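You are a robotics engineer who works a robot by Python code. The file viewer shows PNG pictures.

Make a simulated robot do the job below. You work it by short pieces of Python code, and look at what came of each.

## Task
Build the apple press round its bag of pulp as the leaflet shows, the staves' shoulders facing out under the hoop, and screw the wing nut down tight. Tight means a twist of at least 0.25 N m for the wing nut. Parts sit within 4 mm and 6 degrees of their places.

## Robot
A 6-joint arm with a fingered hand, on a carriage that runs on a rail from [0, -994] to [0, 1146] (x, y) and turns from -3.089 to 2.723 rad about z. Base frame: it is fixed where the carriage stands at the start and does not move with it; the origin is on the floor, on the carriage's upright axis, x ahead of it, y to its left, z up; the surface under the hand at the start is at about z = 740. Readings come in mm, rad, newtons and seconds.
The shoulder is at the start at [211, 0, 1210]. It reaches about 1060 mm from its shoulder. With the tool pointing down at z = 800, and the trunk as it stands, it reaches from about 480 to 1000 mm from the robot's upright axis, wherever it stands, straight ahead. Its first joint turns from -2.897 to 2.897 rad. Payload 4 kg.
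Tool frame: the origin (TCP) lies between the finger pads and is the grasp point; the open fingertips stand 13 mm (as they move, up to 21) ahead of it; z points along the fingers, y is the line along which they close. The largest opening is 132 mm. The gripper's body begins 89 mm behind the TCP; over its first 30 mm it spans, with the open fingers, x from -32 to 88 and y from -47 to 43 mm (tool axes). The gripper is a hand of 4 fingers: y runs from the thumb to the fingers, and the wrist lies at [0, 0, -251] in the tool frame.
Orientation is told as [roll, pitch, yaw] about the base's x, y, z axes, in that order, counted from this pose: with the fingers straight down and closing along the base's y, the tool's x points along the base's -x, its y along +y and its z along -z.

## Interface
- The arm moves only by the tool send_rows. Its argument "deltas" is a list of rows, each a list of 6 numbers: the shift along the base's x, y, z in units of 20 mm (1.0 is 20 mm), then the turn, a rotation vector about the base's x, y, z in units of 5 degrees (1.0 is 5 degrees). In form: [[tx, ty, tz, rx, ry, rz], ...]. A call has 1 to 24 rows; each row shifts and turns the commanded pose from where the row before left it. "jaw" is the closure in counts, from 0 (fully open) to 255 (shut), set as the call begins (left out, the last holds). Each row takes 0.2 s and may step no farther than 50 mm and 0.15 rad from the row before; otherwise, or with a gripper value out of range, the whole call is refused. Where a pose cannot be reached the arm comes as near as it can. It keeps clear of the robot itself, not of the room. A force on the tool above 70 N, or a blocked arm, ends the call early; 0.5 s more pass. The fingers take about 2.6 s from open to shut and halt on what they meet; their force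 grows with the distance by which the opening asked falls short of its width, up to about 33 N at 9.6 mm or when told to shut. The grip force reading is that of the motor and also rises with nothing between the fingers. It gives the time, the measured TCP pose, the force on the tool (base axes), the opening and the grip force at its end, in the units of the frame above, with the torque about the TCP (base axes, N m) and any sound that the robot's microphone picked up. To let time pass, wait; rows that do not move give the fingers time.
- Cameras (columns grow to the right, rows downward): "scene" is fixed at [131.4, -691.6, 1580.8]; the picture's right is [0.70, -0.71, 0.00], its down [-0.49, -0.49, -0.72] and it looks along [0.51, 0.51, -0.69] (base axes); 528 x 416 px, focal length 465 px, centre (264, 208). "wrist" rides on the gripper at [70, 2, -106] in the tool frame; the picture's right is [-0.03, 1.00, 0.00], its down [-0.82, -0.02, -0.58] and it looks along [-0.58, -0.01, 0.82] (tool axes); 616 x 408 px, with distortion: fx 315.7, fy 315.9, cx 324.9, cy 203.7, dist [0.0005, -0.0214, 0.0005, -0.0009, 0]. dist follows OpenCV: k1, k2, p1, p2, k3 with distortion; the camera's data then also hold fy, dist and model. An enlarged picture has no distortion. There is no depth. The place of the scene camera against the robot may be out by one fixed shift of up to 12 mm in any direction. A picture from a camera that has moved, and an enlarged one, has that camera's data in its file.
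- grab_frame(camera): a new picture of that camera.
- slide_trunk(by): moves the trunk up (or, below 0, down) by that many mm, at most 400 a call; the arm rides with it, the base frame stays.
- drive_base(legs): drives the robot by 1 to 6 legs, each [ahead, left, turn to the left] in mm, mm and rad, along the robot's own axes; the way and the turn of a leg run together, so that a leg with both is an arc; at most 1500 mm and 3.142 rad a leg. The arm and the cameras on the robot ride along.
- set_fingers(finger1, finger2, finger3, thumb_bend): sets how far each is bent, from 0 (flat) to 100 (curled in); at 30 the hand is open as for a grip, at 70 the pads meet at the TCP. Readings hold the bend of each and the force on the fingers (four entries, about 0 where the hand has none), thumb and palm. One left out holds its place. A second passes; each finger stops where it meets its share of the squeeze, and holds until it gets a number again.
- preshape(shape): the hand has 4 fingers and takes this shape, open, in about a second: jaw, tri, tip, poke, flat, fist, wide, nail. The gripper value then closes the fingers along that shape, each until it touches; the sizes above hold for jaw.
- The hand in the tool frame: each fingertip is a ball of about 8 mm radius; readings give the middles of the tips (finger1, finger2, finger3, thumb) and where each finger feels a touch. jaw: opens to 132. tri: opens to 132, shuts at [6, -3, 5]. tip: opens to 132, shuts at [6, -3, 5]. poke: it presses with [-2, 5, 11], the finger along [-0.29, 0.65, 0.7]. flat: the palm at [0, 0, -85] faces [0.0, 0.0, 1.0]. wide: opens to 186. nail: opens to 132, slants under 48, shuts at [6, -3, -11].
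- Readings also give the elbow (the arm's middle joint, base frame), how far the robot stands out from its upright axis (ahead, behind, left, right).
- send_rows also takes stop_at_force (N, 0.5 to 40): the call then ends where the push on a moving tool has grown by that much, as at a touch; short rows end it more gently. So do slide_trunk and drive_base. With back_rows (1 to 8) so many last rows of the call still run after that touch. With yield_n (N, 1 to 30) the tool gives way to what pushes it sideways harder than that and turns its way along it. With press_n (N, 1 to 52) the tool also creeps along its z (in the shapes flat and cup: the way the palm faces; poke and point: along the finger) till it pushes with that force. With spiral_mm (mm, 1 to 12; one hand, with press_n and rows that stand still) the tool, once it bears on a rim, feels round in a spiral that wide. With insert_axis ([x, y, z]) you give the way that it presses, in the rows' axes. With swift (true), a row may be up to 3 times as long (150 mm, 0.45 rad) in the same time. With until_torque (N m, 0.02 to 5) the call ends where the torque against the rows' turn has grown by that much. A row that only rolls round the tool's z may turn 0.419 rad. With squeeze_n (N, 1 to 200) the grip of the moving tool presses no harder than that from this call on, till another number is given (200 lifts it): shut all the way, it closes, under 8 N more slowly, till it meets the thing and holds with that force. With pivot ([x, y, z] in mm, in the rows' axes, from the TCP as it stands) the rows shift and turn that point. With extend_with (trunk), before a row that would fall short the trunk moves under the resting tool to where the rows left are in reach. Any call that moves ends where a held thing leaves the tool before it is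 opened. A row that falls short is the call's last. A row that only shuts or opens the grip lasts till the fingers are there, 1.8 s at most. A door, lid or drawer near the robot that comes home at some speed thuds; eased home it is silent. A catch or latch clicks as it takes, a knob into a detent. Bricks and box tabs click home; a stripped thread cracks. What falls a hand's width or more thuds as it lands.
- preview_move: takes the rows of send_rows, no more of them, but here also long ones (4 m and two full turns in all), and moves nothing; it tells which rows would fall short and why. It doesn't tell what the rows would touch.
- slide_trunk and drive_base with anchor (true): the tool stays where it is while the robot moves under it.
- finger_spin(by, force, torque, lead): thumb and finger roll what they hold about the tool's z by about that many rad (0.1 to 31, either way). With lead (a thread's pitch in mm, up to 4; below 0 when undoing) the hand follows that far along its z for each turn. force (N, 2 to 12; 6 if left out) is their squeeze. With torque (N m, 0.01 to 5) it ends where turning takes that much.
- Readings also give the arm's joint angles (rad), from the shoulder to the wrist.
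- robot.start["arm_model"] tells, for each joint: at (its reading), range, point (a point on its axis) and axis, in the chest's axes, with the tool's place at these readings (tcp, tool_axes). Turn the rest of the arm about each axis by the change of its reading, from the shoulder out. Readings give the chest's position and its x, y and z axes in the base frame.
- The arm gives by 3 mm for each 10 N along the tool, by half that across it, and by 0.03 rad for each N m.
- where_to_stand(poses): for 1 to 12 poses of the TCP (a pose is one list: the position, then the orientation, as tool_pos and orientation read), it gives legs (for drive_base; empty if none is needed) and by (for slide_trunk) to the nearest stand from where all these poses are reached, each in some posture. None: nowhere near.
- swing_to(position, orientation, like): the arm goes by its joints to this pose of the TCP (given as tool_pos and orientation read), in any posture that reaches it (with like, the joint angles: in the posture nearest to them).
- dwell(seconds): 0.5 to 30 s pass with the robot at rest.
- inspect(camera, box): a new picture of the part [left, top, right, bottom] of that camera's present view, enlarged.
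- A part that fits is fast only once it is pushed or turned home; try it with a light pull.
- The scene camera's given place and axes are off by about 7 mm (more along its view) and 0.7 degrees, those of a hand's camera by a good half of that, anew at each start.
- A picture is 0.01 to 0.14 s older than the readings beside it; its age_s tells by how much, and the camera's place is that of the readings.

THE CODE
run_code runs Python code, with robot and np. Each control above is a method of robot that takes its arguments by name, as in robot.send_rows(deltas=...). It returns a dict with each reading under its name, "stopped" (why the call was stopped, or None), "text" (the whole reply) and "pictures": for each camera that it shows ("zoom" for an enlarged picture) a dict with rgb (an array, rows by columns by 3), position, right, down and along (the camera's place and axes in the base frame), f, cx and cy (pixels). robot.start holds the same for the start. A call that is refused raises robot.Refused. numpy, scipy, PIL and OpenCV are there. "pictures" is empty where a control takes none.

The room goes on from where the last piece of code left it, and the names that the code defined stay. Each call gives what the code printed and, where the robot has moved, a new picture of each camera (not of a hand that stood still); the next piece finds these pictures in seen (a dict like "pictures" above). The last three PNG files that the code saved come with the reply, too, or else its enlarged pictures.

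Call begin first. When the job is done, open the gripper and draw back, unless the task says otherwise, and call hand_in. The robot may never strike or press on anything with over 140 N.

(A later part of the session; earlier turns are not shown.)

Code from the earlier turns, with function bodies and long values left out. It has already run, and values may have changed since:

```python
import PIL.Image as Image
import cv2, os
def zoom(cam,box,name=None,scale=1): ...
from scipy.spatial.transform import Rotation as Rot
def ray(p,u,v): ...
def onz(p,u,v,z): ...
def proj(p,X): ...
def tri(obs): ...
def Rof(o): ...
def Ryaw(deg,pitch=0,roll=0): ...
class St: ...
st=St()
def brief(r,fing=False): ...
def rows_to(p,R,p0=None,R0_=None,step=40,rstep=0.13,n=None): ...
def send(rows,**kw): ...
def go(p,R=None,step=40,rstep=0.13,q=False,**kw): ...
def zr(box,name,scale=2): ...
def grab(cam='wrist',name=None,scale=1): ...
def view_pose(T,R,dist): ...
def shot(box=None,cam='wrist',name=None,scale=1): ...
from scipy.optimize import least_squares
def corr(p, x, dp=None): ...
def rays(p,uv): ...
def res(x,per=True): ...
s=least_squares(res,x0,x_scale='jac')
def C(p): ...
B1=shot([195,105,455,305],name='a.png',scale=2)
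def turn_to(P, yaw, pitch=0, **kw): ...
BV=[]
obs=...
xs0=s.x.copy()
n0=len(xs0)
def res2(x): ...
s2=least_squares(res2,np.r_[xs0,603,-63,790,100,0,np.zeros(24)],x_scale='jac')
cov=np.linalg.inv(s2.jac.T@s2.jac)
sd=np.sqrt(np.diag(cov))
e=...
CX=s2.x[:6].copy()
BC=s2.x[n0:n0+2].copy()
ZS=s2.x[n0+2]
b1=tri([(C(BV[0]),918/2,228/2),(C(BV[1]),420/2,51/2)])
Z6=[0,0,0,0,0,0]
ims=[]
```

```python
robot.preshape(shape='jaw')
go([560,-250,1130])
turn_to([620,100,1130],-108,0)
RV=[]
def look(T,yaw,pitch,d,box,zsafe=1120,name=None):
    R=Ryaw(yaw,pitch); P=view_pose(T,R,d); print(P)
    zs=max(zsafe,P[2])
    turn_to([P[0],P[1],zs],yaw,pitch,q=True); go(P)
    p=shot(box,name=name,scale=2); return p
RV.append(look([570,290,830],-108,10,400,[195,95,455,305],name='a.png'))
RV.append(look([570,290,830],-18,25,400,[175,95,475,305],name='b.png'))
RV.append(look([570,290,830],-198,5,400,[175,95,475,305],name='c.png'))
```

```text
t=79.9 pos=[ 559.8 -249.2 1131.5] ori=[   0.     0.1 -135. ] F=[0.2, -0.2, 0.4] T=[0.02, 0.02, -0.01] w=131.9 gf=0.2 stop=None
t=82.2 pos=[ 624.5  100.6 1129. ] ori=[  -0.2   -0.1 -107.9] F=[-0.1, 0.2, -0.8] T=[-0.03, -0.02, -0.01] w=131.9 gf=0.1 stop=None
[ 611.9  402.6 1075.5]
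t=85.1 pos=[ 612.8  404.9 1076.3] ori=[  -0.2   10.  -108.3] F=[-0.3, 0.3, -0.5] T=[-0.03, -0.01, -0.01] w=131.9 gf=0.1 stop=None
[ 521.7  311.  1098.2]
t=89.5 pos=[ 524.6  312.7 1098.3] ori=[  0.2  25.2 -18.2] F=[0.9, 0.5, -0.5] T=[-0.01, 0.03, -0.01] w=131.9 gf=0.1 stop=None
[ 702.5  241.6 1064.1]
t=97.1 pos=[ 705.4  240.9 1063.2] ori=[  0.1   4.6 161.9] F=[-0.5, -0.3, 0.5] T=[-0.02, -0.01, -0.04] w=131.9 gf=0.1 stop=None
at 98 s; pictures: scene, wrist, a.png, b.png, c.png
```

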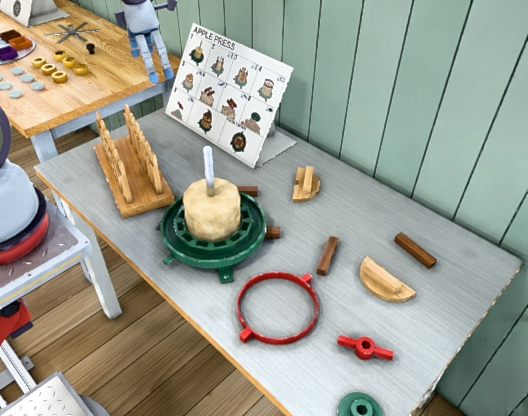

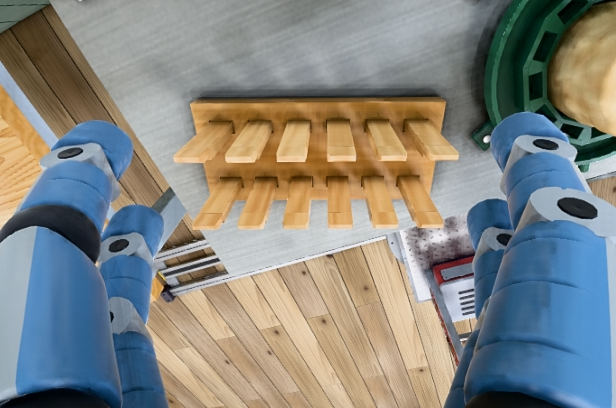

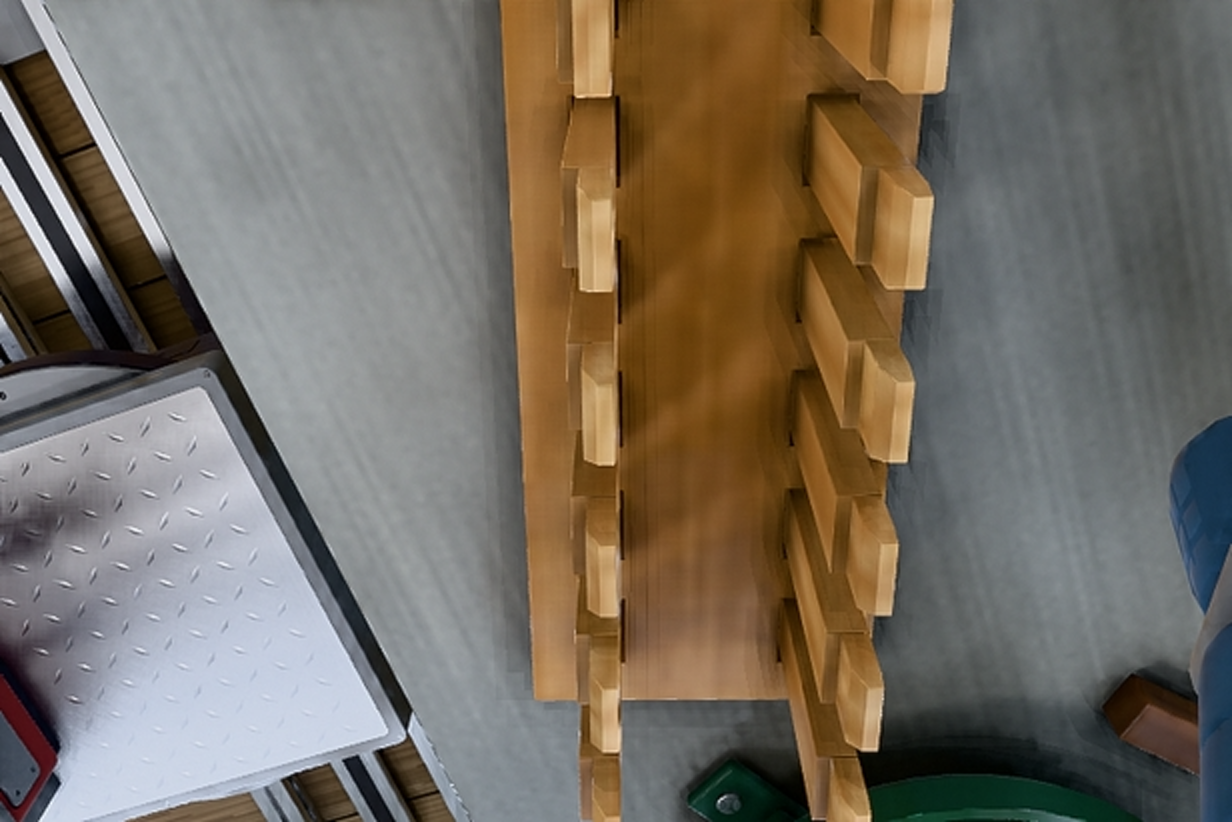

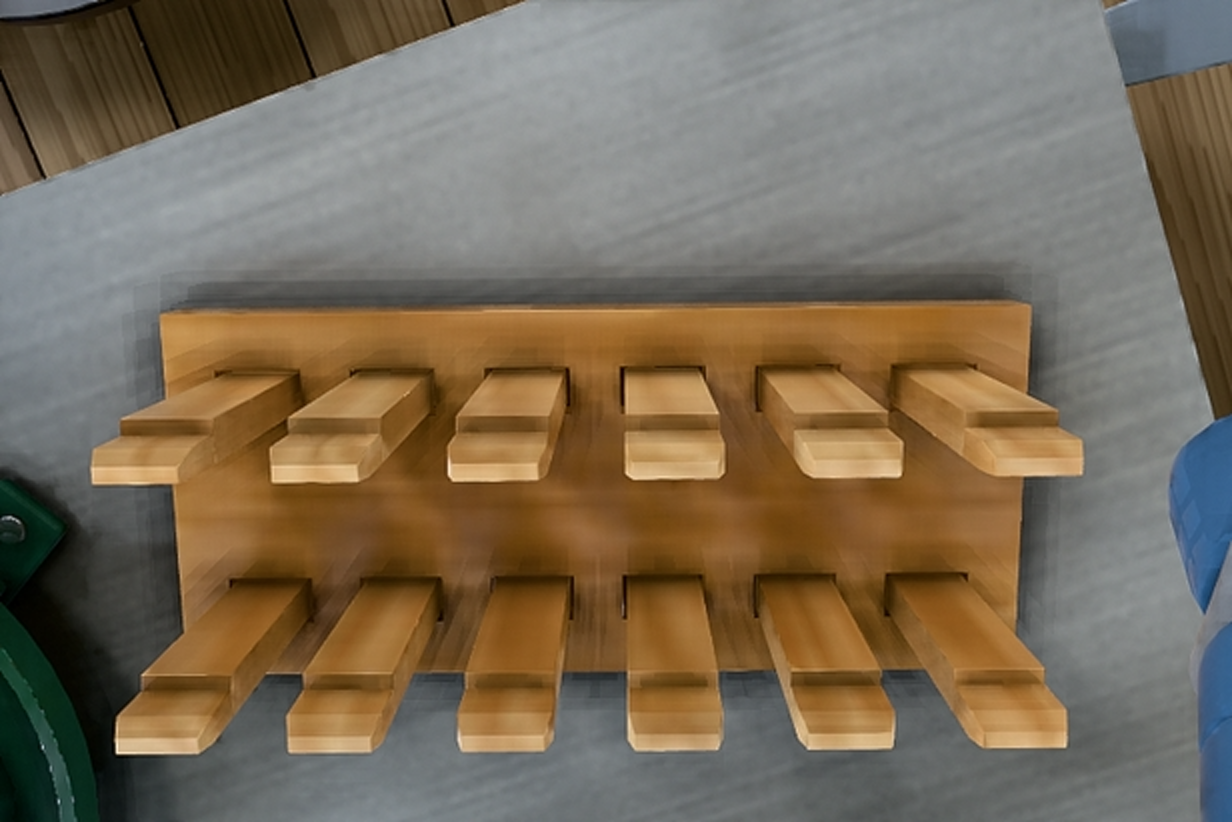

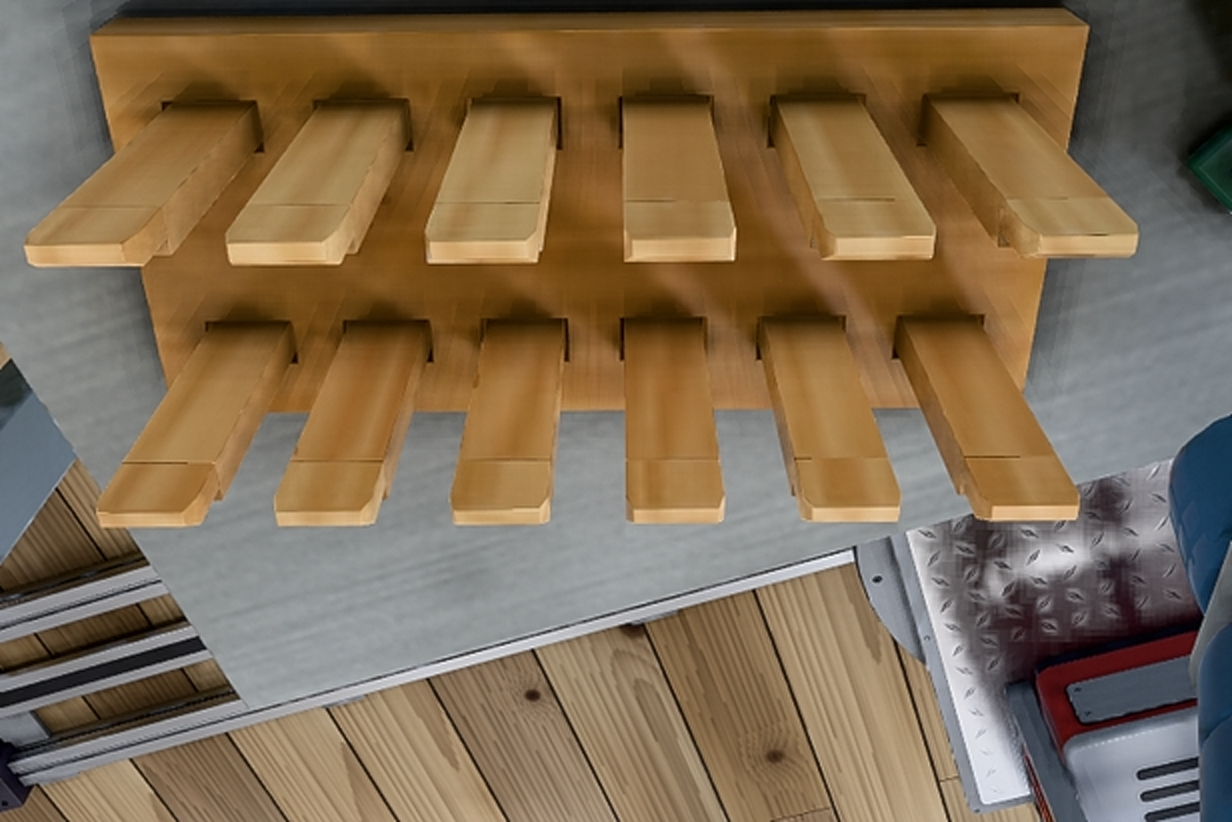

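```python
c0,c1,c2=[C(p) for p in RV]
def T2(*a): 
    X,e=tri([(p,u/2,v/2) for p,u,v in a]); return X,e
Bv1=[(158,745),(330,744),(504,743),(677,742),(852,741),(1026,739)]
Bv2=[(1088,245),(885,248),(682,250),(480,251),(276,253),(75,255)]
Av1=[(135,475),(315,473),(494,471),(677,469),(859,467),(1040,465)]
TB=[]
for a,b in zip(Bv1,Bv2):
    X,e=T2((c1,*a),(c2,*b)); TB.append(X); print(X,e)
TB=np.array(TB); zt=TB[:,2].mean()
TA=np.array([onz(c1,u/2,v/2,zt) for u,v in Av1]); print(TA)
print('rack corner',T2((c1,1031,306),(c2,168,411)),T2((c1,162,315),(c0,534,699)), T2((c1,185,674),(c2,1089,26)))
zr_=T2((c1,162,315),(c0,534,699))[0][2]
u=(TB[-1]-TB[0]);u/=np.linalg.norm(u);print(np.degrees(np.arctan2(u[1],u[0])),np.diff(TB@u),np.diff(TA@u))
nrm=np.array([-u[1],u[0],0])
print(TB@nrm,TA@nrm)
def loc(X): return np.array([X@u,X@nrm,X[2]])
print('slot A4',[loc(onz(c1,a/2,b/2,zr_)) for a,b in [(620,367),(705,366),(620,409)]], 'A1',[loc(onz(c1,a/2,b/2,zr_)) for a,b in [(215,371),(299,370),(302,412)]])
print('slot B',[loc(onz(c1,a/2,b/2,zr_)) for a,b in [(623,575),(705,575),(623,619),(229,578),(311,578),(886,573),(968,573)]])
print('slot B from c2',[loc(onz(c2,a/2,b/2,zr_)) for a,b in [(619,96),(714,95),(619,150),(162,100),(257,100)]])
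print('shoulder inner line B4', loc(T2((c2,625,201),(c0,910,290))[0]))
print('topface', [loc(onz(c1,a/2,b/2,zt)) for a,b in [(634,460),(720,478)]])
```

```text
[610.4 147.7 885.7] [0.06, 0.06]
[626.1 194.7 885.9] [0.09, 0.09]
[642.1 241.8 885.8] [0.24, 0.24]
[658.1 288.7 885.4] [0.22, 0.22]
[674.1 336.2 885.3] [0.11, 0.11]
[690.  383.4 884.9] [0.05, 0.05]
[[535.1 172.7 885.5]
 [550.8 220.  885.5]
 [566.5 266.8 885.5]
 [582.4 314.5 885.5]
 [598.2 361.8 885.5]
 [613.8 408.8 885.5]]
rack corner (array([594.3, 453.7, 764.9]), [1.31, 1.31]) (array([492.2, 151.7, 767.3]), [0.23, 0.23]) (array([623.1, 106.6, 767.8]), [0.56, 0.56])
71.34996723875662 [49.5 49.8 49.6 50.1 49.8] [49.8 49.4 50.3 49.9 49.5]
[-531.1 -531.  -531.  -531.2 -531.2 -531.1] [-451.8 -451.6 -451.4 -451.2 -451.1 -450.9]
slot A4 [array([ 465.7, -438.6,  767.3]), array([ 496.9, -438.5,  767.3]), array([ 465.6, -454.3,  767.3])] A1 [array([ 316.4, -438.8,  767.3]), array([ 347.5, -438.7,  767.3]), array([ 347.7, -454.4,  767.3])]
slot B [array([ 466.1, -518. ,  767.3]), array([ 497.2, -518.3,  767.3]), array([ 466. , -535.5,  767.3]), array([ 316.4, -518.2,  767.3]), array([ 347.6, -518.4,  767.3]), array([ 565.6, -518. ,  767.3]), array([ 596.5, -518.2,  767.3])]
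slot B from c2 [array([ 447. , -535.8,  767.3]), array([ 416.1, -535.8,  767.3]), array([ 447.2, -517.8,  767.3]), array([ 596.4, -536.4,  767.3]), array([ 565.3, -536. ,  767.3])]
shoulder inner line B4 [ 469.4 -534.   817.4]
topface [array([ 469.5, -448.6,  885.5]), array([ 493.1, -453.9,  885.5])]
at 98 s; pictures: none, as the robot has not moved
```

```python
Z1=shot([305,110,385,170],name='a.png',scale=2)
Z2=shot([395,110,475,170],name='b.png',scale=2)
zoom('scene',[118,160,140,205],'c.png',2)
```

```text
at 99 s; pictures: scene, wrist, a.png, b.png, c.png
```

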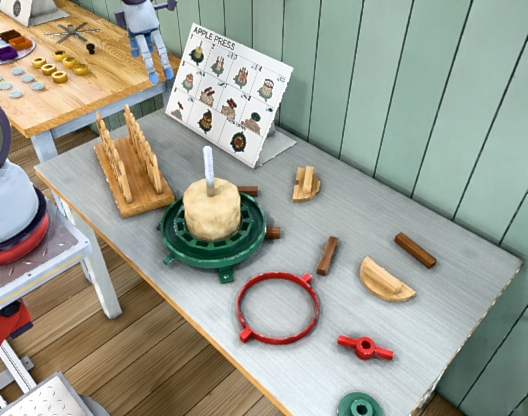

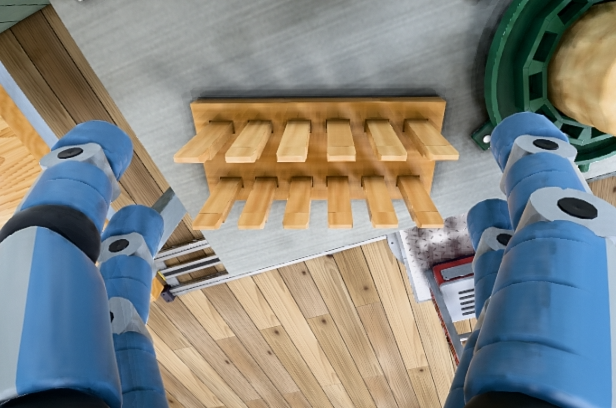

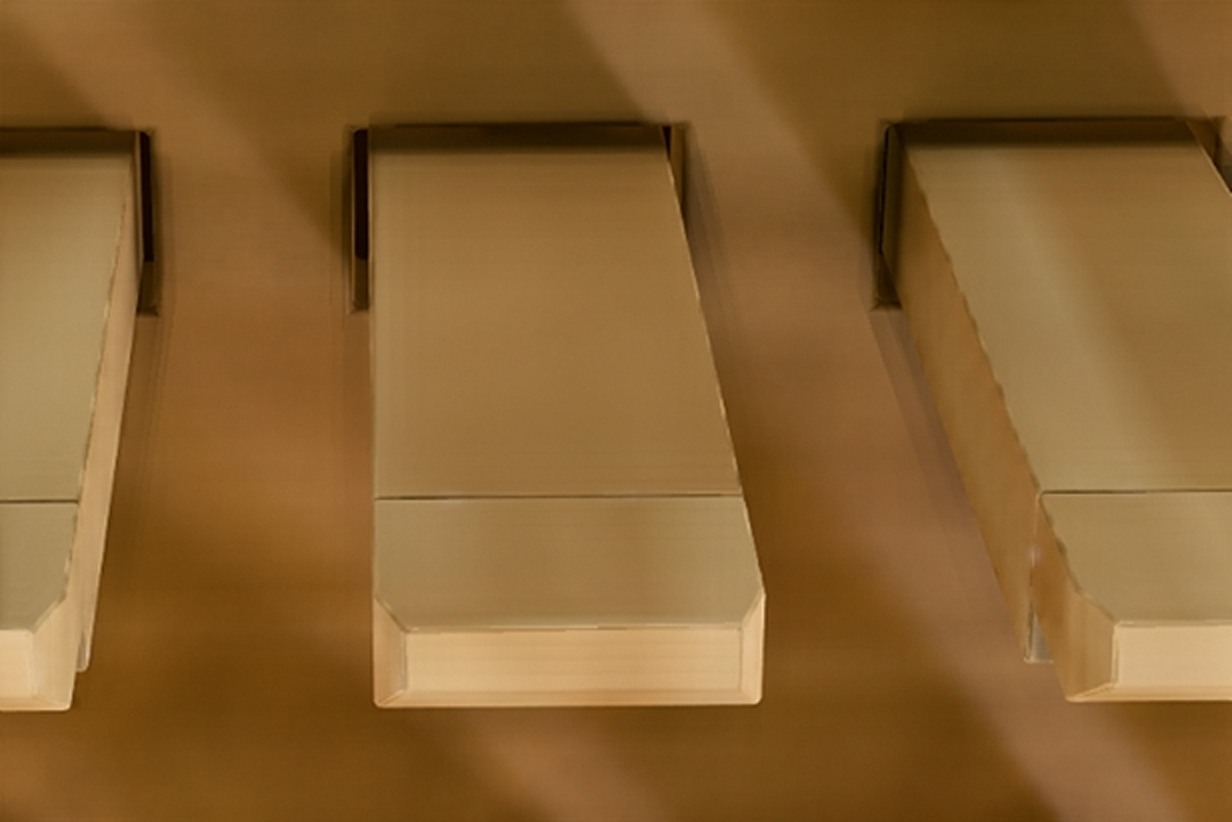

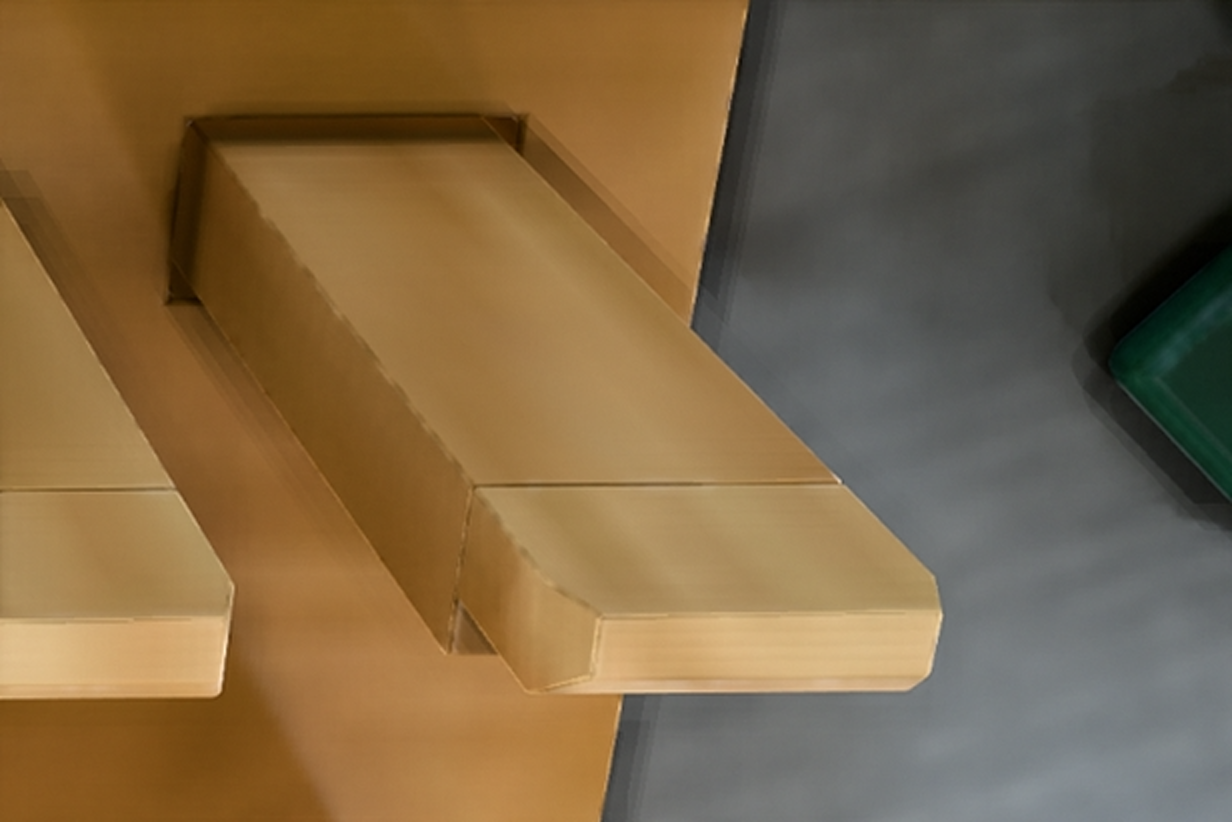

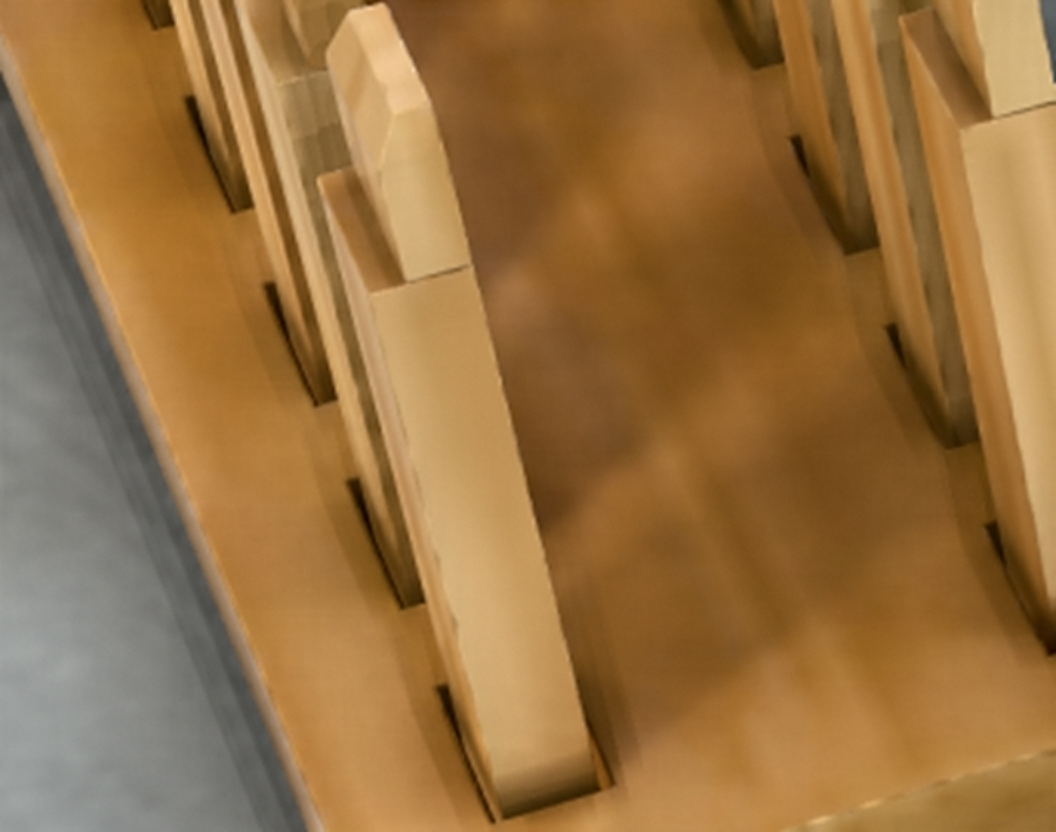

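```python
z1,z2=C(Z1),C(Z2)
def onplane(p,uu,vv,n,d):
    o,r_=ray(p,uu/2,vv/2); return o+r_*(d-o@n)/(r_@n)
print('topface',[loc(onz(z1,a/2,b/2,zt)) for a,b in [(405,628),(741,627),(407,690),(741,688)]])
print('slot',[loc(onz(z1,a/2,b/2,zr_)) for a,b in [(352,128),(686,123),(351,311)]])
nb=loc(onz(z1,405/2,628/2,zt))[1]
print('back face',[loc(onplane(z1,a,b,nrm,nb)) for a,b in [(375,498),(742,495),(375,596),(764,590),(370,150),(668,150)]])
ub=loc(onplane(z2,474,486,nrm,nb)); print(ub)
print('side face',[loc(onplane(z2,a,b,u,ub[0])) for a,b in [(447,652),(457,600),(528,690),(200,302)]])
```

```text
topface [array([ 443.2, -533.9,  885.5]), array([ 419.8, -533.7,  885.5]), array([ 443.1, -529.3,  885.5]), array([ 419.7, -529.2,  885.5])]
slot [array([ 447.4, -535.8,  767.3]), array([ 416.3, -535.9,  767.3]), array([ 447.7, -518.3,  767.3])]
back face [array([ 445.3, -533.9,  859.8]), array([ 417.9, -533.9,  860.1]), array([ 445.3, -533.9,  879.5]), array([ 417.7, -533.9,  879.2]), array([ 445.7, -533.9,  768. ]), array([ 418.1, -533.9,  769.2])]
[ 346.  -533.9  860.3]
side face [array([ 346. , -520.5,  860. ]), array([ 346. , -525. ,  860.5]), array([ 346. , -525.6,  879.5]), array([ 346. , -519.4,  771.3])]
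at 99 s; pictures: none, as the robot has not moved
```

```python
def sync(r=None):
    r=r or st.last; st.p=np.array(r['tool_pos'],float); st.R=Rof(r['orientation'])
def meas(n=1):
    P=[];Q=[]
    for i in range(n):
        r=robot.dwell(seconds=0.5); st.last=r; P.append(r['tool_pos']);Q.append(Rof(r['orientation']))
    return np.mean(P,0),Rot.from_matrix(Q).mean().as_matrix()
def settle(P,R,tol=0.35,rtol=0.15,it=5,v=False):
    for i in range(it+1):
        p,Rm=meas(); e=np.array(P)-p; rv=np.degrees(Rot.from_matrix(R@Rm.T).as_rotvec())
        if v: print('   err',np.round(e,2).tolist(),np.round(rv,2).tolist())
        if (np.abs(e).max()<tol and np.abs(rv).max()<rtol) or i==it: break
        send([list(e/20)+list(rv/5)])
    st.p=np.array(P,float); st.R=R.copy()
    return e,rv
UA=71.35
def stave_xy(row,i):   # centre of the head (tongue)
    uu=332.0+49.8*i; nn={'B':-529.4,'A':-449.6}[row]
    return (u*uu+nrm*nn)[:2]
u=np.array([np.cos(np.radians(UA)),np.sin(np.radians(UA)),0]); nrm=np.array([-u[1],u[0],0])
print([loc(x) for x in TB]); print([loc(x) for x in TA])
sync()
turn_to([*stave_xy('A',0),1000],UA-180,0)
send([Z6],jaw=185); brief(st.last,True)
P=[*stave_xy('A',0),915]; R=Ryaw(UA-180)
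go(P,R); settle(P,R,v=True)
```

```text
[array([ 335.1, -531.1,  885.7]), array([ 384.7, -531. ,  885.9]), array([ 434.4, -531. ,  885.8]), array([ 484. , -531.2,  885.4]), array([ 534.1, -531.2,  885.3]), array([ 583.9, -531.1,  884.9])]
[array([ 334.8, -451.8,  885.5]), array([ 384.6, -451.6,  885.5]), array([ 433.9, -451.4,  885.5]), array([ 484.2, -451.2,  885.5]), array([ 534.1, -451.1,  885.5]), array([ 583.6, -450.9,  885.5])]
t=101.7 pos=[ 530.6  171.8 1000.3] ori=[   0.     0.3 -108.6] F=[0.0, -0.4, -0.2] T=[0.01, -0.03, 0.01] w=131.9 gf=0.1 stop=None
t=104.1 pos=[ 530.9  171.9 1000.4] ori=[   0.1    0.3 -108.6] F=[0.3, 0.6, -0.9] T=[-0.02, 0.01, -0.01] w=36.1 gf=0.0 stop=None
   bend=[59.0, 59.0, 59.0, 59.0] ff=[0.0, 0.0, 0.1, 0.1, 0.1, 0.1] tips=[[18.6, 26.0, 4.8], [-18.1, 25.0, 4.6], [-17.9, -25.3, 5.6], [18.3, -26.2, 5.4]] q=[-0.49, 0.375, 0.0, 2.407, 0.01, 0.356, 0.808]
t=105.1 pos=[532.4 170.9 915.3] ori=[   0.1    0.3 -108.6] F=[0.0, -0.9, 1.8] T=[-0.02, 0.02, 0.0] w=36.5 gf=0.0 stop=None
   err [-0.24, -0.01, -0.4] [-0.25, 0.15, -0.02]
   err [1.06, -1.51, -0.8] [-0.25, 0.15, -0.02]
   err [-2.14, 1.49, 1.3] [0.18, -0.18, 0.04]
   err [0.36, -1.91, 0.2] [0.18, -0.18, 0.04]
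   err [0.36, -0.11, -0.7] [-0.2, 0.13, 0.04]
   err [0.96, -0.41, 0.0] [-0.2, 0.13, 0.04]
at 110 s; pictures: scene, wrist
```

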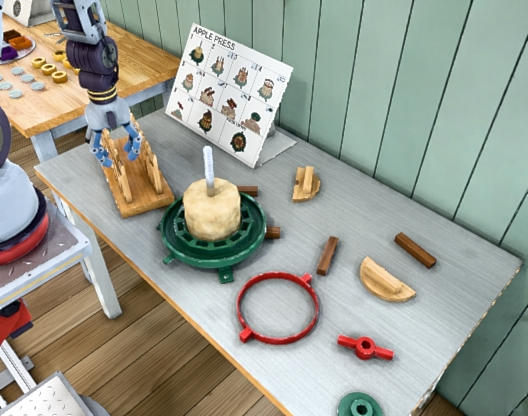

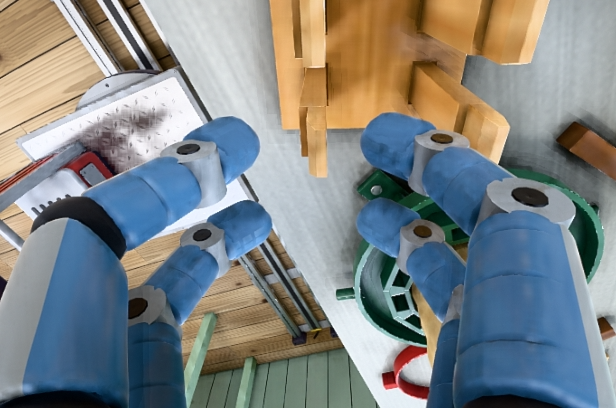

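```python
def stave_xy(row,i):
    uu=334.9+49.8*i; nn={'B':-529.2,'A':-449.5}[row]
    return (u*uu+nrm*nn)[:2]
def gray(p): return cv2.cvtColor(p['rgb'],cv2.COLOR_RGB2GRAY).astype(np.float32)
box=[270,100,350,190]
p0=shot(box); g0=gray(p0); Xs=np.r_[stave_xy('A',0),885.5]
uv=proj(C(p0),Xs)[0]; print(uv); a,b=int(uv[0]),int(uv[1]); 
tm=g0[b+10:b+90,a-50:a+50]
Image.fromarray(p0['rgb']).save('a.png')
def track(p):
    m=cv2.matchTemplate(gray(p),tm,cv2.TM_CCOEFF_NORMED); _,mx,_,(x,y)=cv2.minMaxLoc(m)
    return uv+np.array([x-(a-50),y-(b+10)])
cum=np.zeros(3)
for d in [[.5,0,0]]*4+[[-.5,0,0]]*6+[[0,.5,0]]*4+[[0,-.5,0]]*6:
    send([list(np.array(d)/20)+[0,0,0]]); cum+=d
    p=shot(box); t=track(p)
    true=-(onz(C(p0),*t,885.5)-Xs)
    print(cum[:2],'read',p['tp']-p0['tp'],'cam',p['position']-p0['position'],'true',true[:2],'resid',(onz(C(p),*t,885.5)-Xs)[:2])
```

```text
[332.2 239.2]
[0.5 0. ] read [0. 0. 0.] cam [0. 0. 0.] true [-0. -0.] resid [0. 0.]
[1. 0.] read [ 0.7 -0.8  0.2] cam [1.1 0.3 0.2] true [ 1.4 -0. ] resid [-0.5  0.4]
[1.5 0. ] read [ 3.  -0.3  1.9] cam [ 2.3 -0.9  0. ] true [ 2.  -0.6] resid [ 0.4 -0.4]
[2. 0.] read [ 3.  -0.3  1.9] cam [ 2.3 -0.9  0.1] true [ 2.  -0.7] resid [ 0.4 -0.3]
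[1.5 0. ] read [ 3.  -0.3  1.9] cam [ 2.3 -0.9  0. ] true [ 2.  -0.7] resid [ 0.4 -0.3]
[1. 0.] read [ 3.4 -1.6  1.4] cam [ 0.6 -0.9 -0.7] true [1.3 0. ] resid [-0.6 -0.4]
[0.5 0. ] read [ 3.4 -1.6  1.4] cam [ 0.6 -0.9 -0.7] true [1.3 0. ] resid [-0.6 -0.4]
[0. 0.] read [ 3.4 -1.6  1.4] cam [ 0.6 -0.9 -0.7] true [1.3 0. ] resid [-0.6 -0.4]
[-0.5  0. ] read [ 1.2 -1.   0.4] cam [-0.3  0.  -0.7] true [-0. -0.] resid [-0.4  0.5]
[-1.  0.] read [ 1.2 -1.   0.4] cam [-0.3  0.  -0.7] true [-0. -0.] resid [-0.4  0.5]
[-1.   0.5] read [-0.8  0.9  0.2] cam [-0.6  1.  -0.2] true [-0.7  0.6] resid [0.  0.7]
[-1.  1.] read [0.6 2.2 0.8] cam [-0.5  0.4 -1. ] true [-0.1  1.2] resid [-0.4 -0.4]
[-1.   1.5] read [0.6 2.2 0.8] cam [-0.5  0.4 -1. ] true [-0.1  1.2] resid [-0.4 -0.4]
[-1.  2.] read [-0.6  1.5  0. ] cam [-1.4  3.1 -0.5] true [-0.8  1.8] resid [-0.7  2.1]
[-1.   1.5] read [ 0.1  1.  -0.5] cam [-0.7  1.2 -0.3] true [-0.1  1.2] resid [-0.8  0.1]
[-1.  1.] read [ 0.6  1.2 -0.4] cam [-1.1  0.9 -0.4] true [-0.5  0.9] resid [-0.8  0.2]
[-1.   0.5] read [ 0.6  1.2 -0.3] cam [-1.1  0.9 -0.4] true [-0.5  0.9] resid [-0.8  0.2]
[-1.  0.] read [-0.6 -1.1  0. ] cam [-1.3 -0.7  0.2] true [-0.4 -0.3] resid [-1.  -0.4]
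[-1.  -0.5] read [-0.6 -1.1  0. ] cam [-1.3 -0.7  0.1] true [-0.4 -0.3] resid [-1.  -0.3]
[-1. -1.] read [-0.6 -1.1  0. ] cam [-1.3 -0.7  0.1] true [-0.4 -0.3] resid [-1.  -0.3]
at 129 s; pictures: scene, wrist, a.png
```

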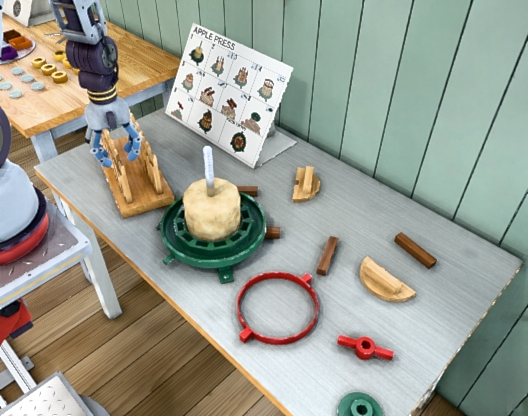

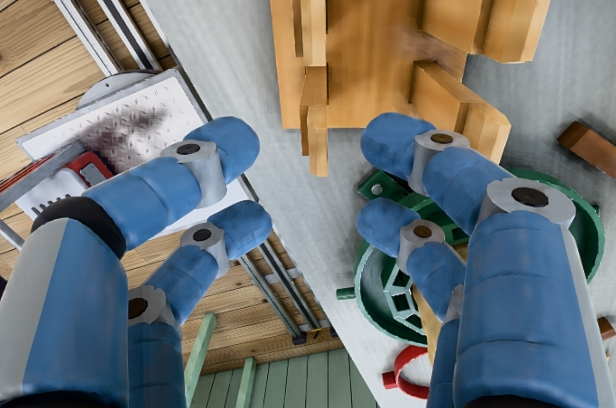

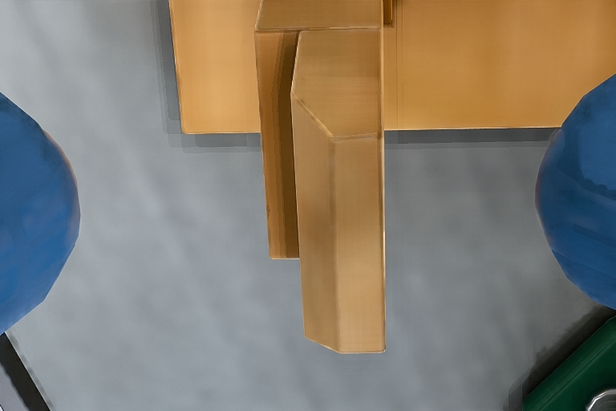

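```python
def fuse(r,g=0.3):
    st.p=st.p+g*(np.array(r['tool_pos'])-st.p)
    rv=Rot.from_matrix(Rof(r['orientation'])@st.R.T).as_rotvec(); st.R=Rot.from_rotvec(g*rv).as_matrix()@st.R
def go(p,R=None,step=40,rstep=0.13,q=False,g=0.3,**kw):
    R=st.Rd if R is None else R; st.Rd=R
    r=send(rows_to(p,R,step=step,rstep=rstep),**kw)
    if not r['stopped'] and g: fuse(r,g)
    if not q or r['stopped']: brief(r)
    return r
def turn_to(P,yaw,pitch=0,step=40,rstep=0.13,q=False,**kw):
    y0=st.yaw; n=max(1,int(np.ceil(abs(yaw-y0)/80)))
    p0=st.p.copy(); rows=[]; pa=p0; Ra=st.R
    for i in range(1,n+1):
        Rb_=Ryaw(y0+(yaw-y0)*i/n,pitch); pb=p0+(np.array(P,float)-p0)*i/n
        rows+=rows_to(pb,Rb_,pa,Ra,step=step,rstep=rstep); pa,Ra=pb,Rb_
    r=send(rows,**kw); st.yaw=yaw; st.Rd=Ryaw(yaw,pitch)
    if not r['stopped']: fuse(r)
    if not q or r['stopped']: brief(r)
    return r
st.Rd=Ryaw(UA-180)
xy=stave_xy('A',0)
go([*xy,905]); go([*xy,893])
p=shot([240,100,400,260],name='a.png',scale=2)
print(proj(C(p),[[*xy,885.5]])*2, proj(C(p),[st.p])*2)
go([*xy,874],step=6,stop_at_force=4)
zoom('scene',[90,125,160,185],'b.png',2)
```

```text
t=129.4 pos=[533.2 173.6 905. ] ori=[   0.1    0.2 -108.7] F=[-0.7, 0.4, 0.0] T=[-0.01, 0.02, 0.0] w=36.5 gf=0.1 stop=None
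t=129.9 pos=[532.4 175.1 893.1] ori=[  -0.3   -0.2 -108.6] F=[0.0, 0.4, 0.7] T=[-0.01, 0.02, -0.02] w=36.5 gf=0.1 stop=None
[[588.6 445.4]] [[580.8 496. ]]
t=131.5 pos=[533.3 174.9 874.3] ori=[  -0.3   -0.2 -108.6] F=[-0.3, 0.7, 0.4] T=[0.01, 0.02, -0.02] w=36.5 gf=0.0 stop=None
at 132 s; pictures: scene, wrist, a.png, b.png
```

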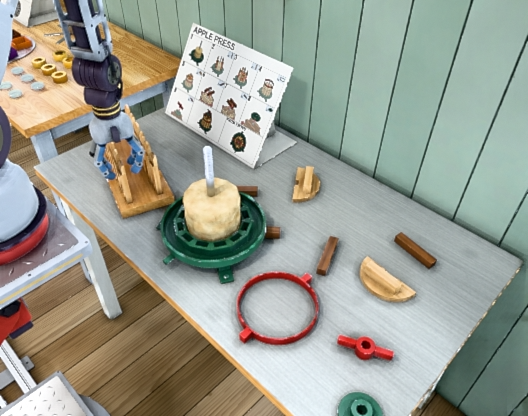

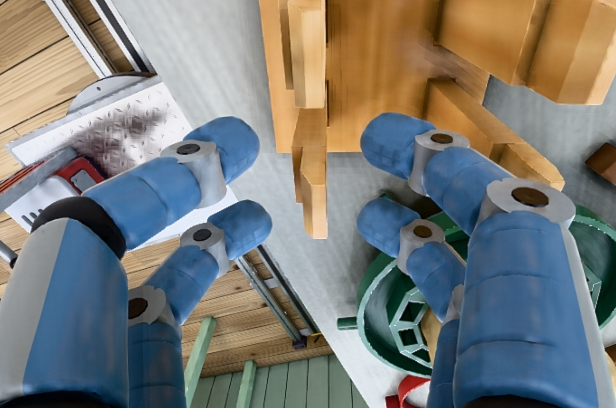

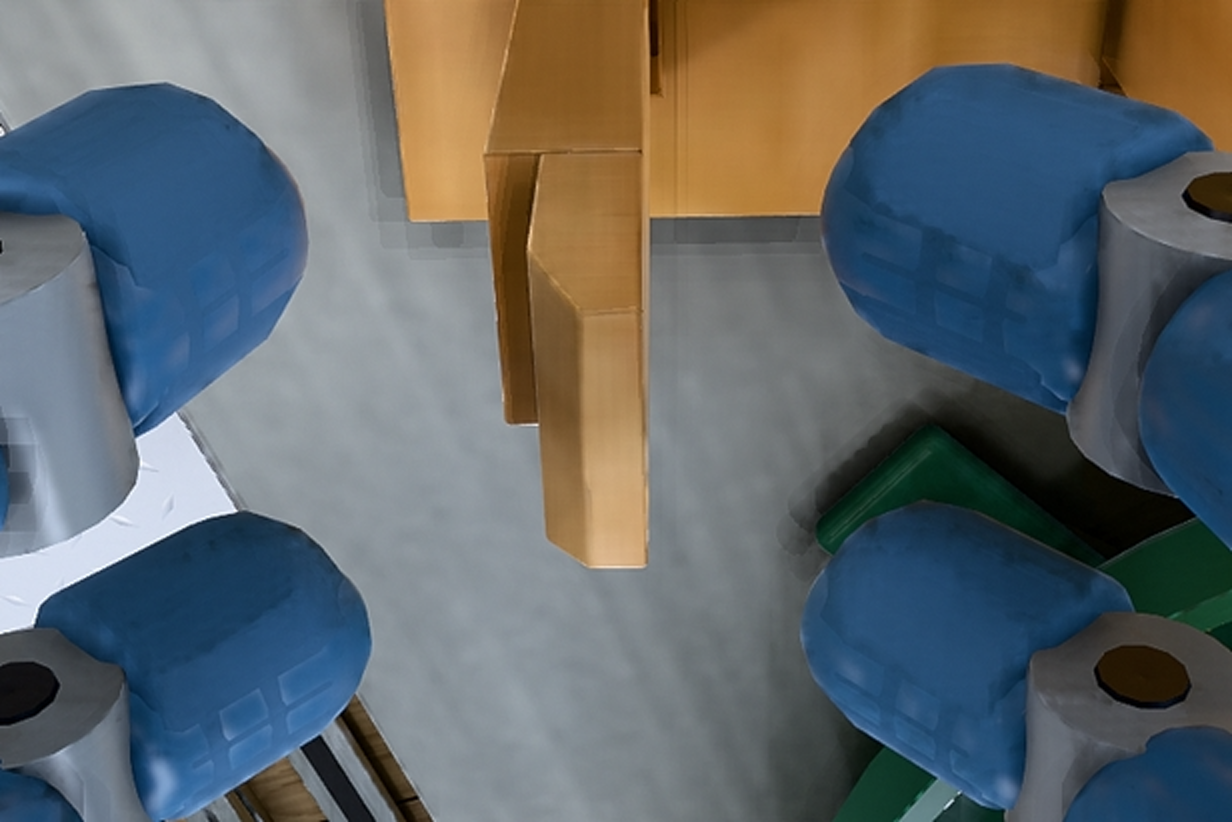

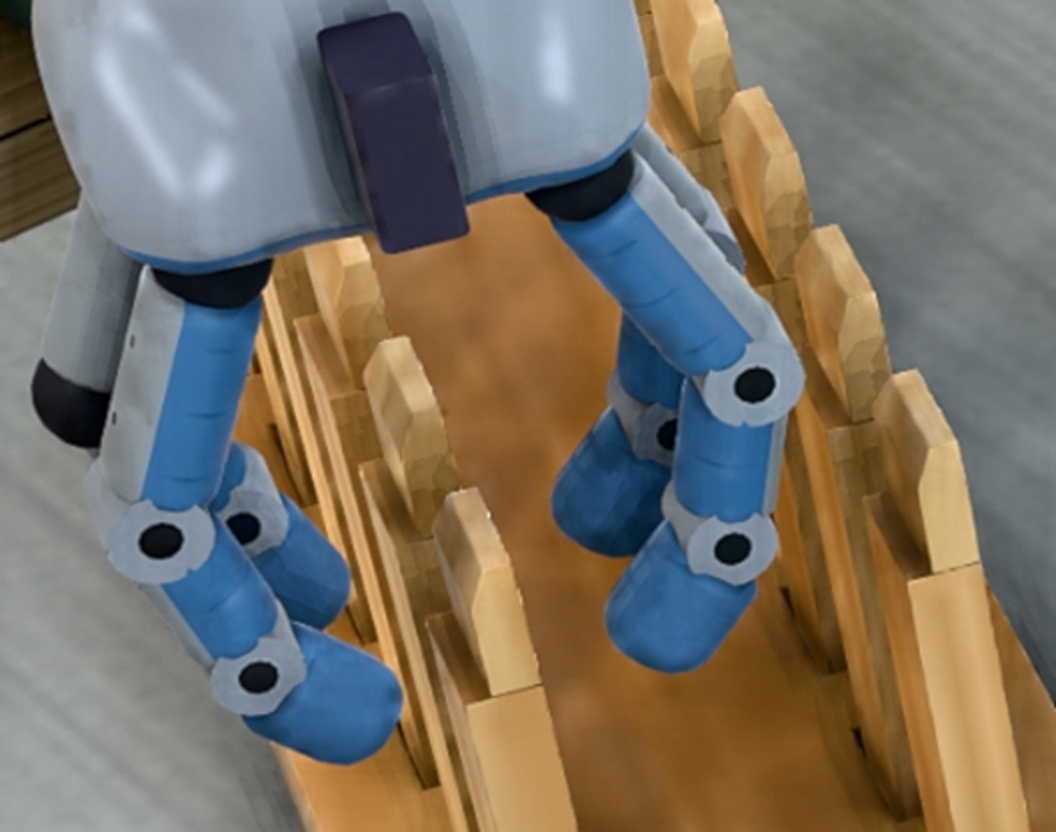

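```python
r=send([Z6],jaw=255,squeeze_n=14); brief(r,True); 
r=robot.dwell(seconds=1); print(r['text'])
p=shot([240,80,400,260],name='a.png',scale=2)
zoom('scene',[90,135,160,195],'b.png',2)
```

```text
t=133.4 pos=[533.2 174.8 874. ] ori=[  -0.3   -0.1 -108.6] F=[-0.6, -0.3, -0.4] T=[-0.04, -0.02, 0.12] w=0.1 gf=10.7 stop=None
   bend=[71.0, 70.0, 70.0, 70.0] ff=[0.0, 9.6, 12.6, 0.1, 0.0, 0.0] tips=[[18.2, 6.9, 3.5], [-17.3, 8.3, 5.4], [-17.7, -8.2, 3.6], [18.9, -5.2, 3.7]] q=[-0.494, 0.73, 0.0, 2.374, 0.016, 0.045, 0.805]
time: 134.4
tool_pos: [532.4, 174.5, 873.1]
orientation: [-0.004, -0.005, -1.893]
ft_force: [0.1, 0.2, 0.2]
mean force: [0.29, -0.52, 0.04]
wrist_torque: [0.01, 0.02, 0.18]
grip_width: 0.5
grip_force: 13.9
shape: jaw
bend: [71.0, 71.0, 71.0, 72.0]
finger forces: [0.0, 12.8, 18.9, 0.0, 0.0, 0.0]
fingertips: [[18.2, 6.9, 3.5], [-17.9, 6.4, 4.1], [-17.7, -5.6, 3.2], [18.9, -5.2, 3.7]]
touch: [-, [-16.1, 2.2, 4.4], [-15.1, -3.9, 4.0], -]
joint angles: [-0.494, 0.73, 0.0, 2.374, 0.012, 0.044, 0.803]
elbow: [485.0, 147.1, 1500.6]
trunk travel left (down, up): [-524.0, 104.0]
robot x, y, heading: [-2.8, -2.5, -0.003]
stands out: [597.0, 300.0, 1376.0, 1224.0]
chest position: [210.7, -0.4, 1209.1]
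chest axes: [[1.0, 0.0, -0.0001], [0.0, 1.0, 0.0], [0.0001, 0.0, 1.0]]
at 135 s; pictures: scene, wrist, a.png, b.png
```

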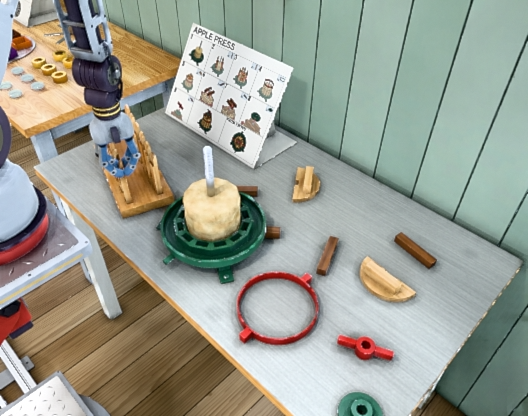

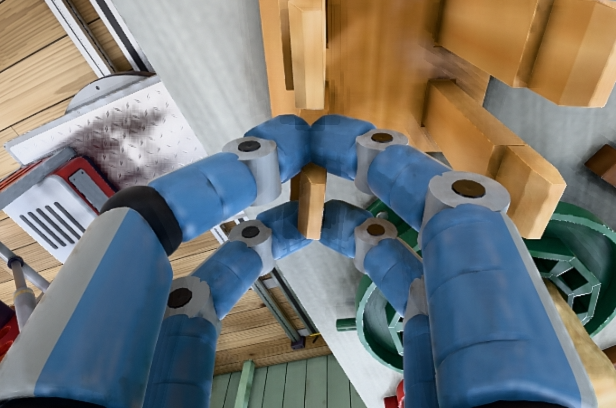

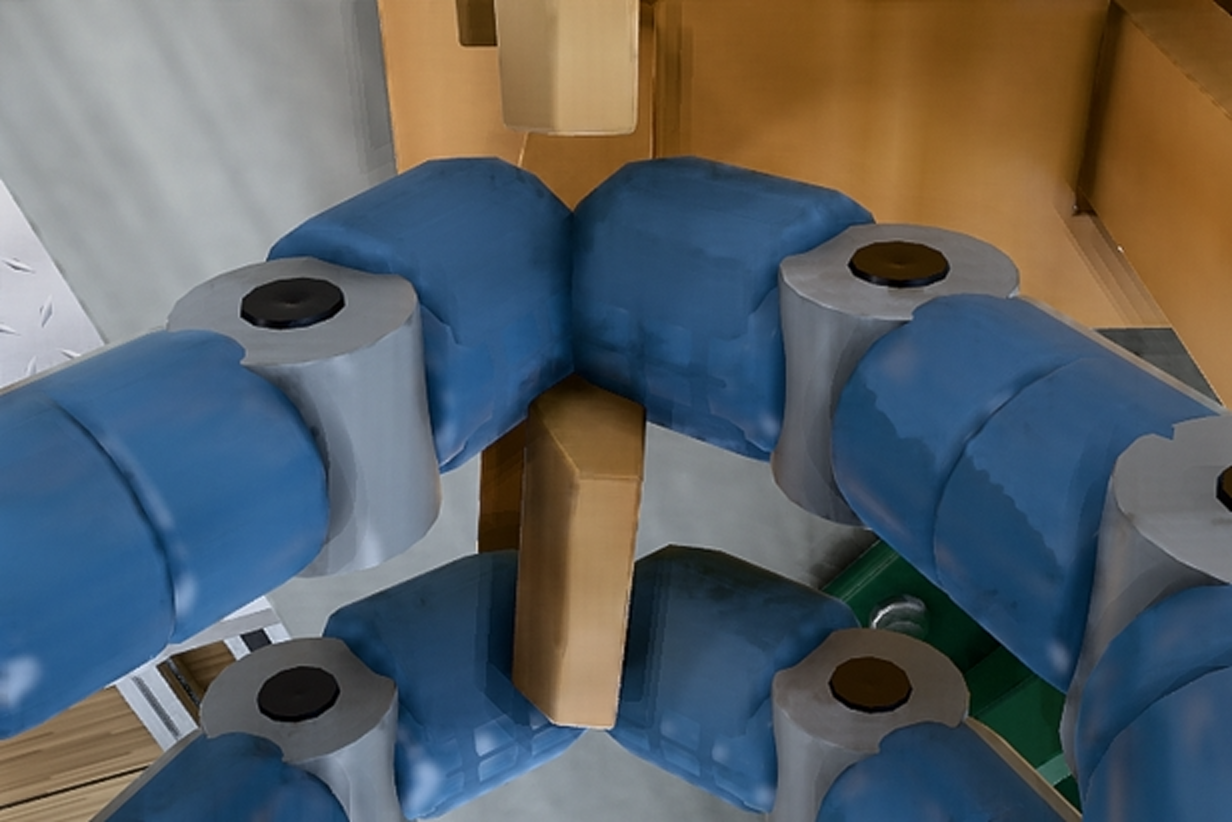

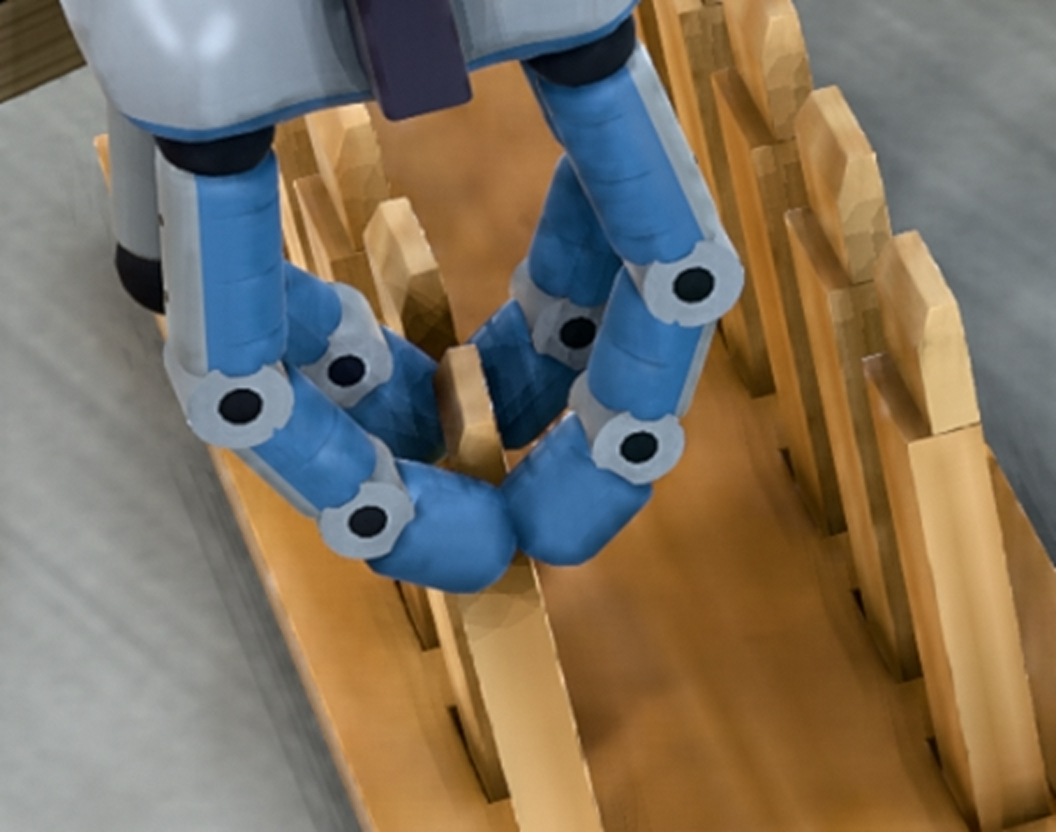

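```python
r=send([Z6],jaw=185); brief(r,True)
go([*xy,930],step=10)
p=shot([260,60,400,200],name='a.png',scale=2)
go([560,170,1050])
r=robot.slide_trunk(by=-120,anchor=True); st.last=r; print(r['text'])
```

```text
t=136.0 pos=[533.5 173.1 873.5] ori=[  -0.2   -0.2 -108.7] F=[0.2, 0.1, 0.4] T=[0.01, -0.01, -0.01] w=36.5 gf=0.1 stop=None
   bend=[59.0, 59.0, 59.0, 59.0] ff=[0.0, 0.0, 0.0, 0.0, 0.1, 0.1] tips=[[18.3, 27.2, 5.0], [-18.0, 26.9, 4.7], [-17.9, -27.1, 4.0], [18.0, -26.1, 5.8]] q=[-0.494, 0.728, 0.0, 2.374, 0.016, 0.045, 0.805]
t=137.7 pos=[532.2 172.3 929. ] ori=[   0.3    0.  -108.8] F=[-0.6, 0.5, -0.2] T=[-0.05, -0.04, 0.0] w=36.3 gf=0.0 stop=None
t=139.4 pos=[ 558.9  168.5 1049.6] ori=[   0.3    0.1 -108.8] F=[-0.7, -0.8, -0.6] T=[0.0, 0.01, -0.01] w=36.3 gf=0.1 stop=None
time: 141.7
tool_pos: [559.3, 168.8, 1049.7]
orientation: [0.005, 0.0, -1.899]
ft_force: [0.1, 0.4, 0.2]
wrist_torque: [0.01, 0.01, -0.02]
grip_width: 36.3
grip_force: 0.0
shape: jaw
bend: [59.0, 59.0, 59.0, 59.0]
finger forces: [0.0, 0.0, 0.0, 0.0, 0.0, 0.0]
fingertips: [[18.5, 25.8, 5.1], [-18.3, 26.4, 5.4], [-17.9, -27.1, 4.0], [18.0, -26.1, 5.8]]
joint angles: [-0.548, -0.063, 0.0, 2.344, -0.003, 0.857, 0.876]
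elbow: [295.0, 8.9, 1517.0]
trunk travel left (down, up): [-404.0, 224.0]
robot x, y, heading: [-2.8, -2.5, -0.003]
stands out: [628.0, 300.0, 1376.0, 1224.0]
chest position: [281.3, 0.4, 1090.4]
chest axes: [[1.0, 0.0, -0.0001], [0.0, 1.0, 0.0], [0.0001, 0.0, 1.0]]
at 142 s; pictures: scene, wrist, a.png
```

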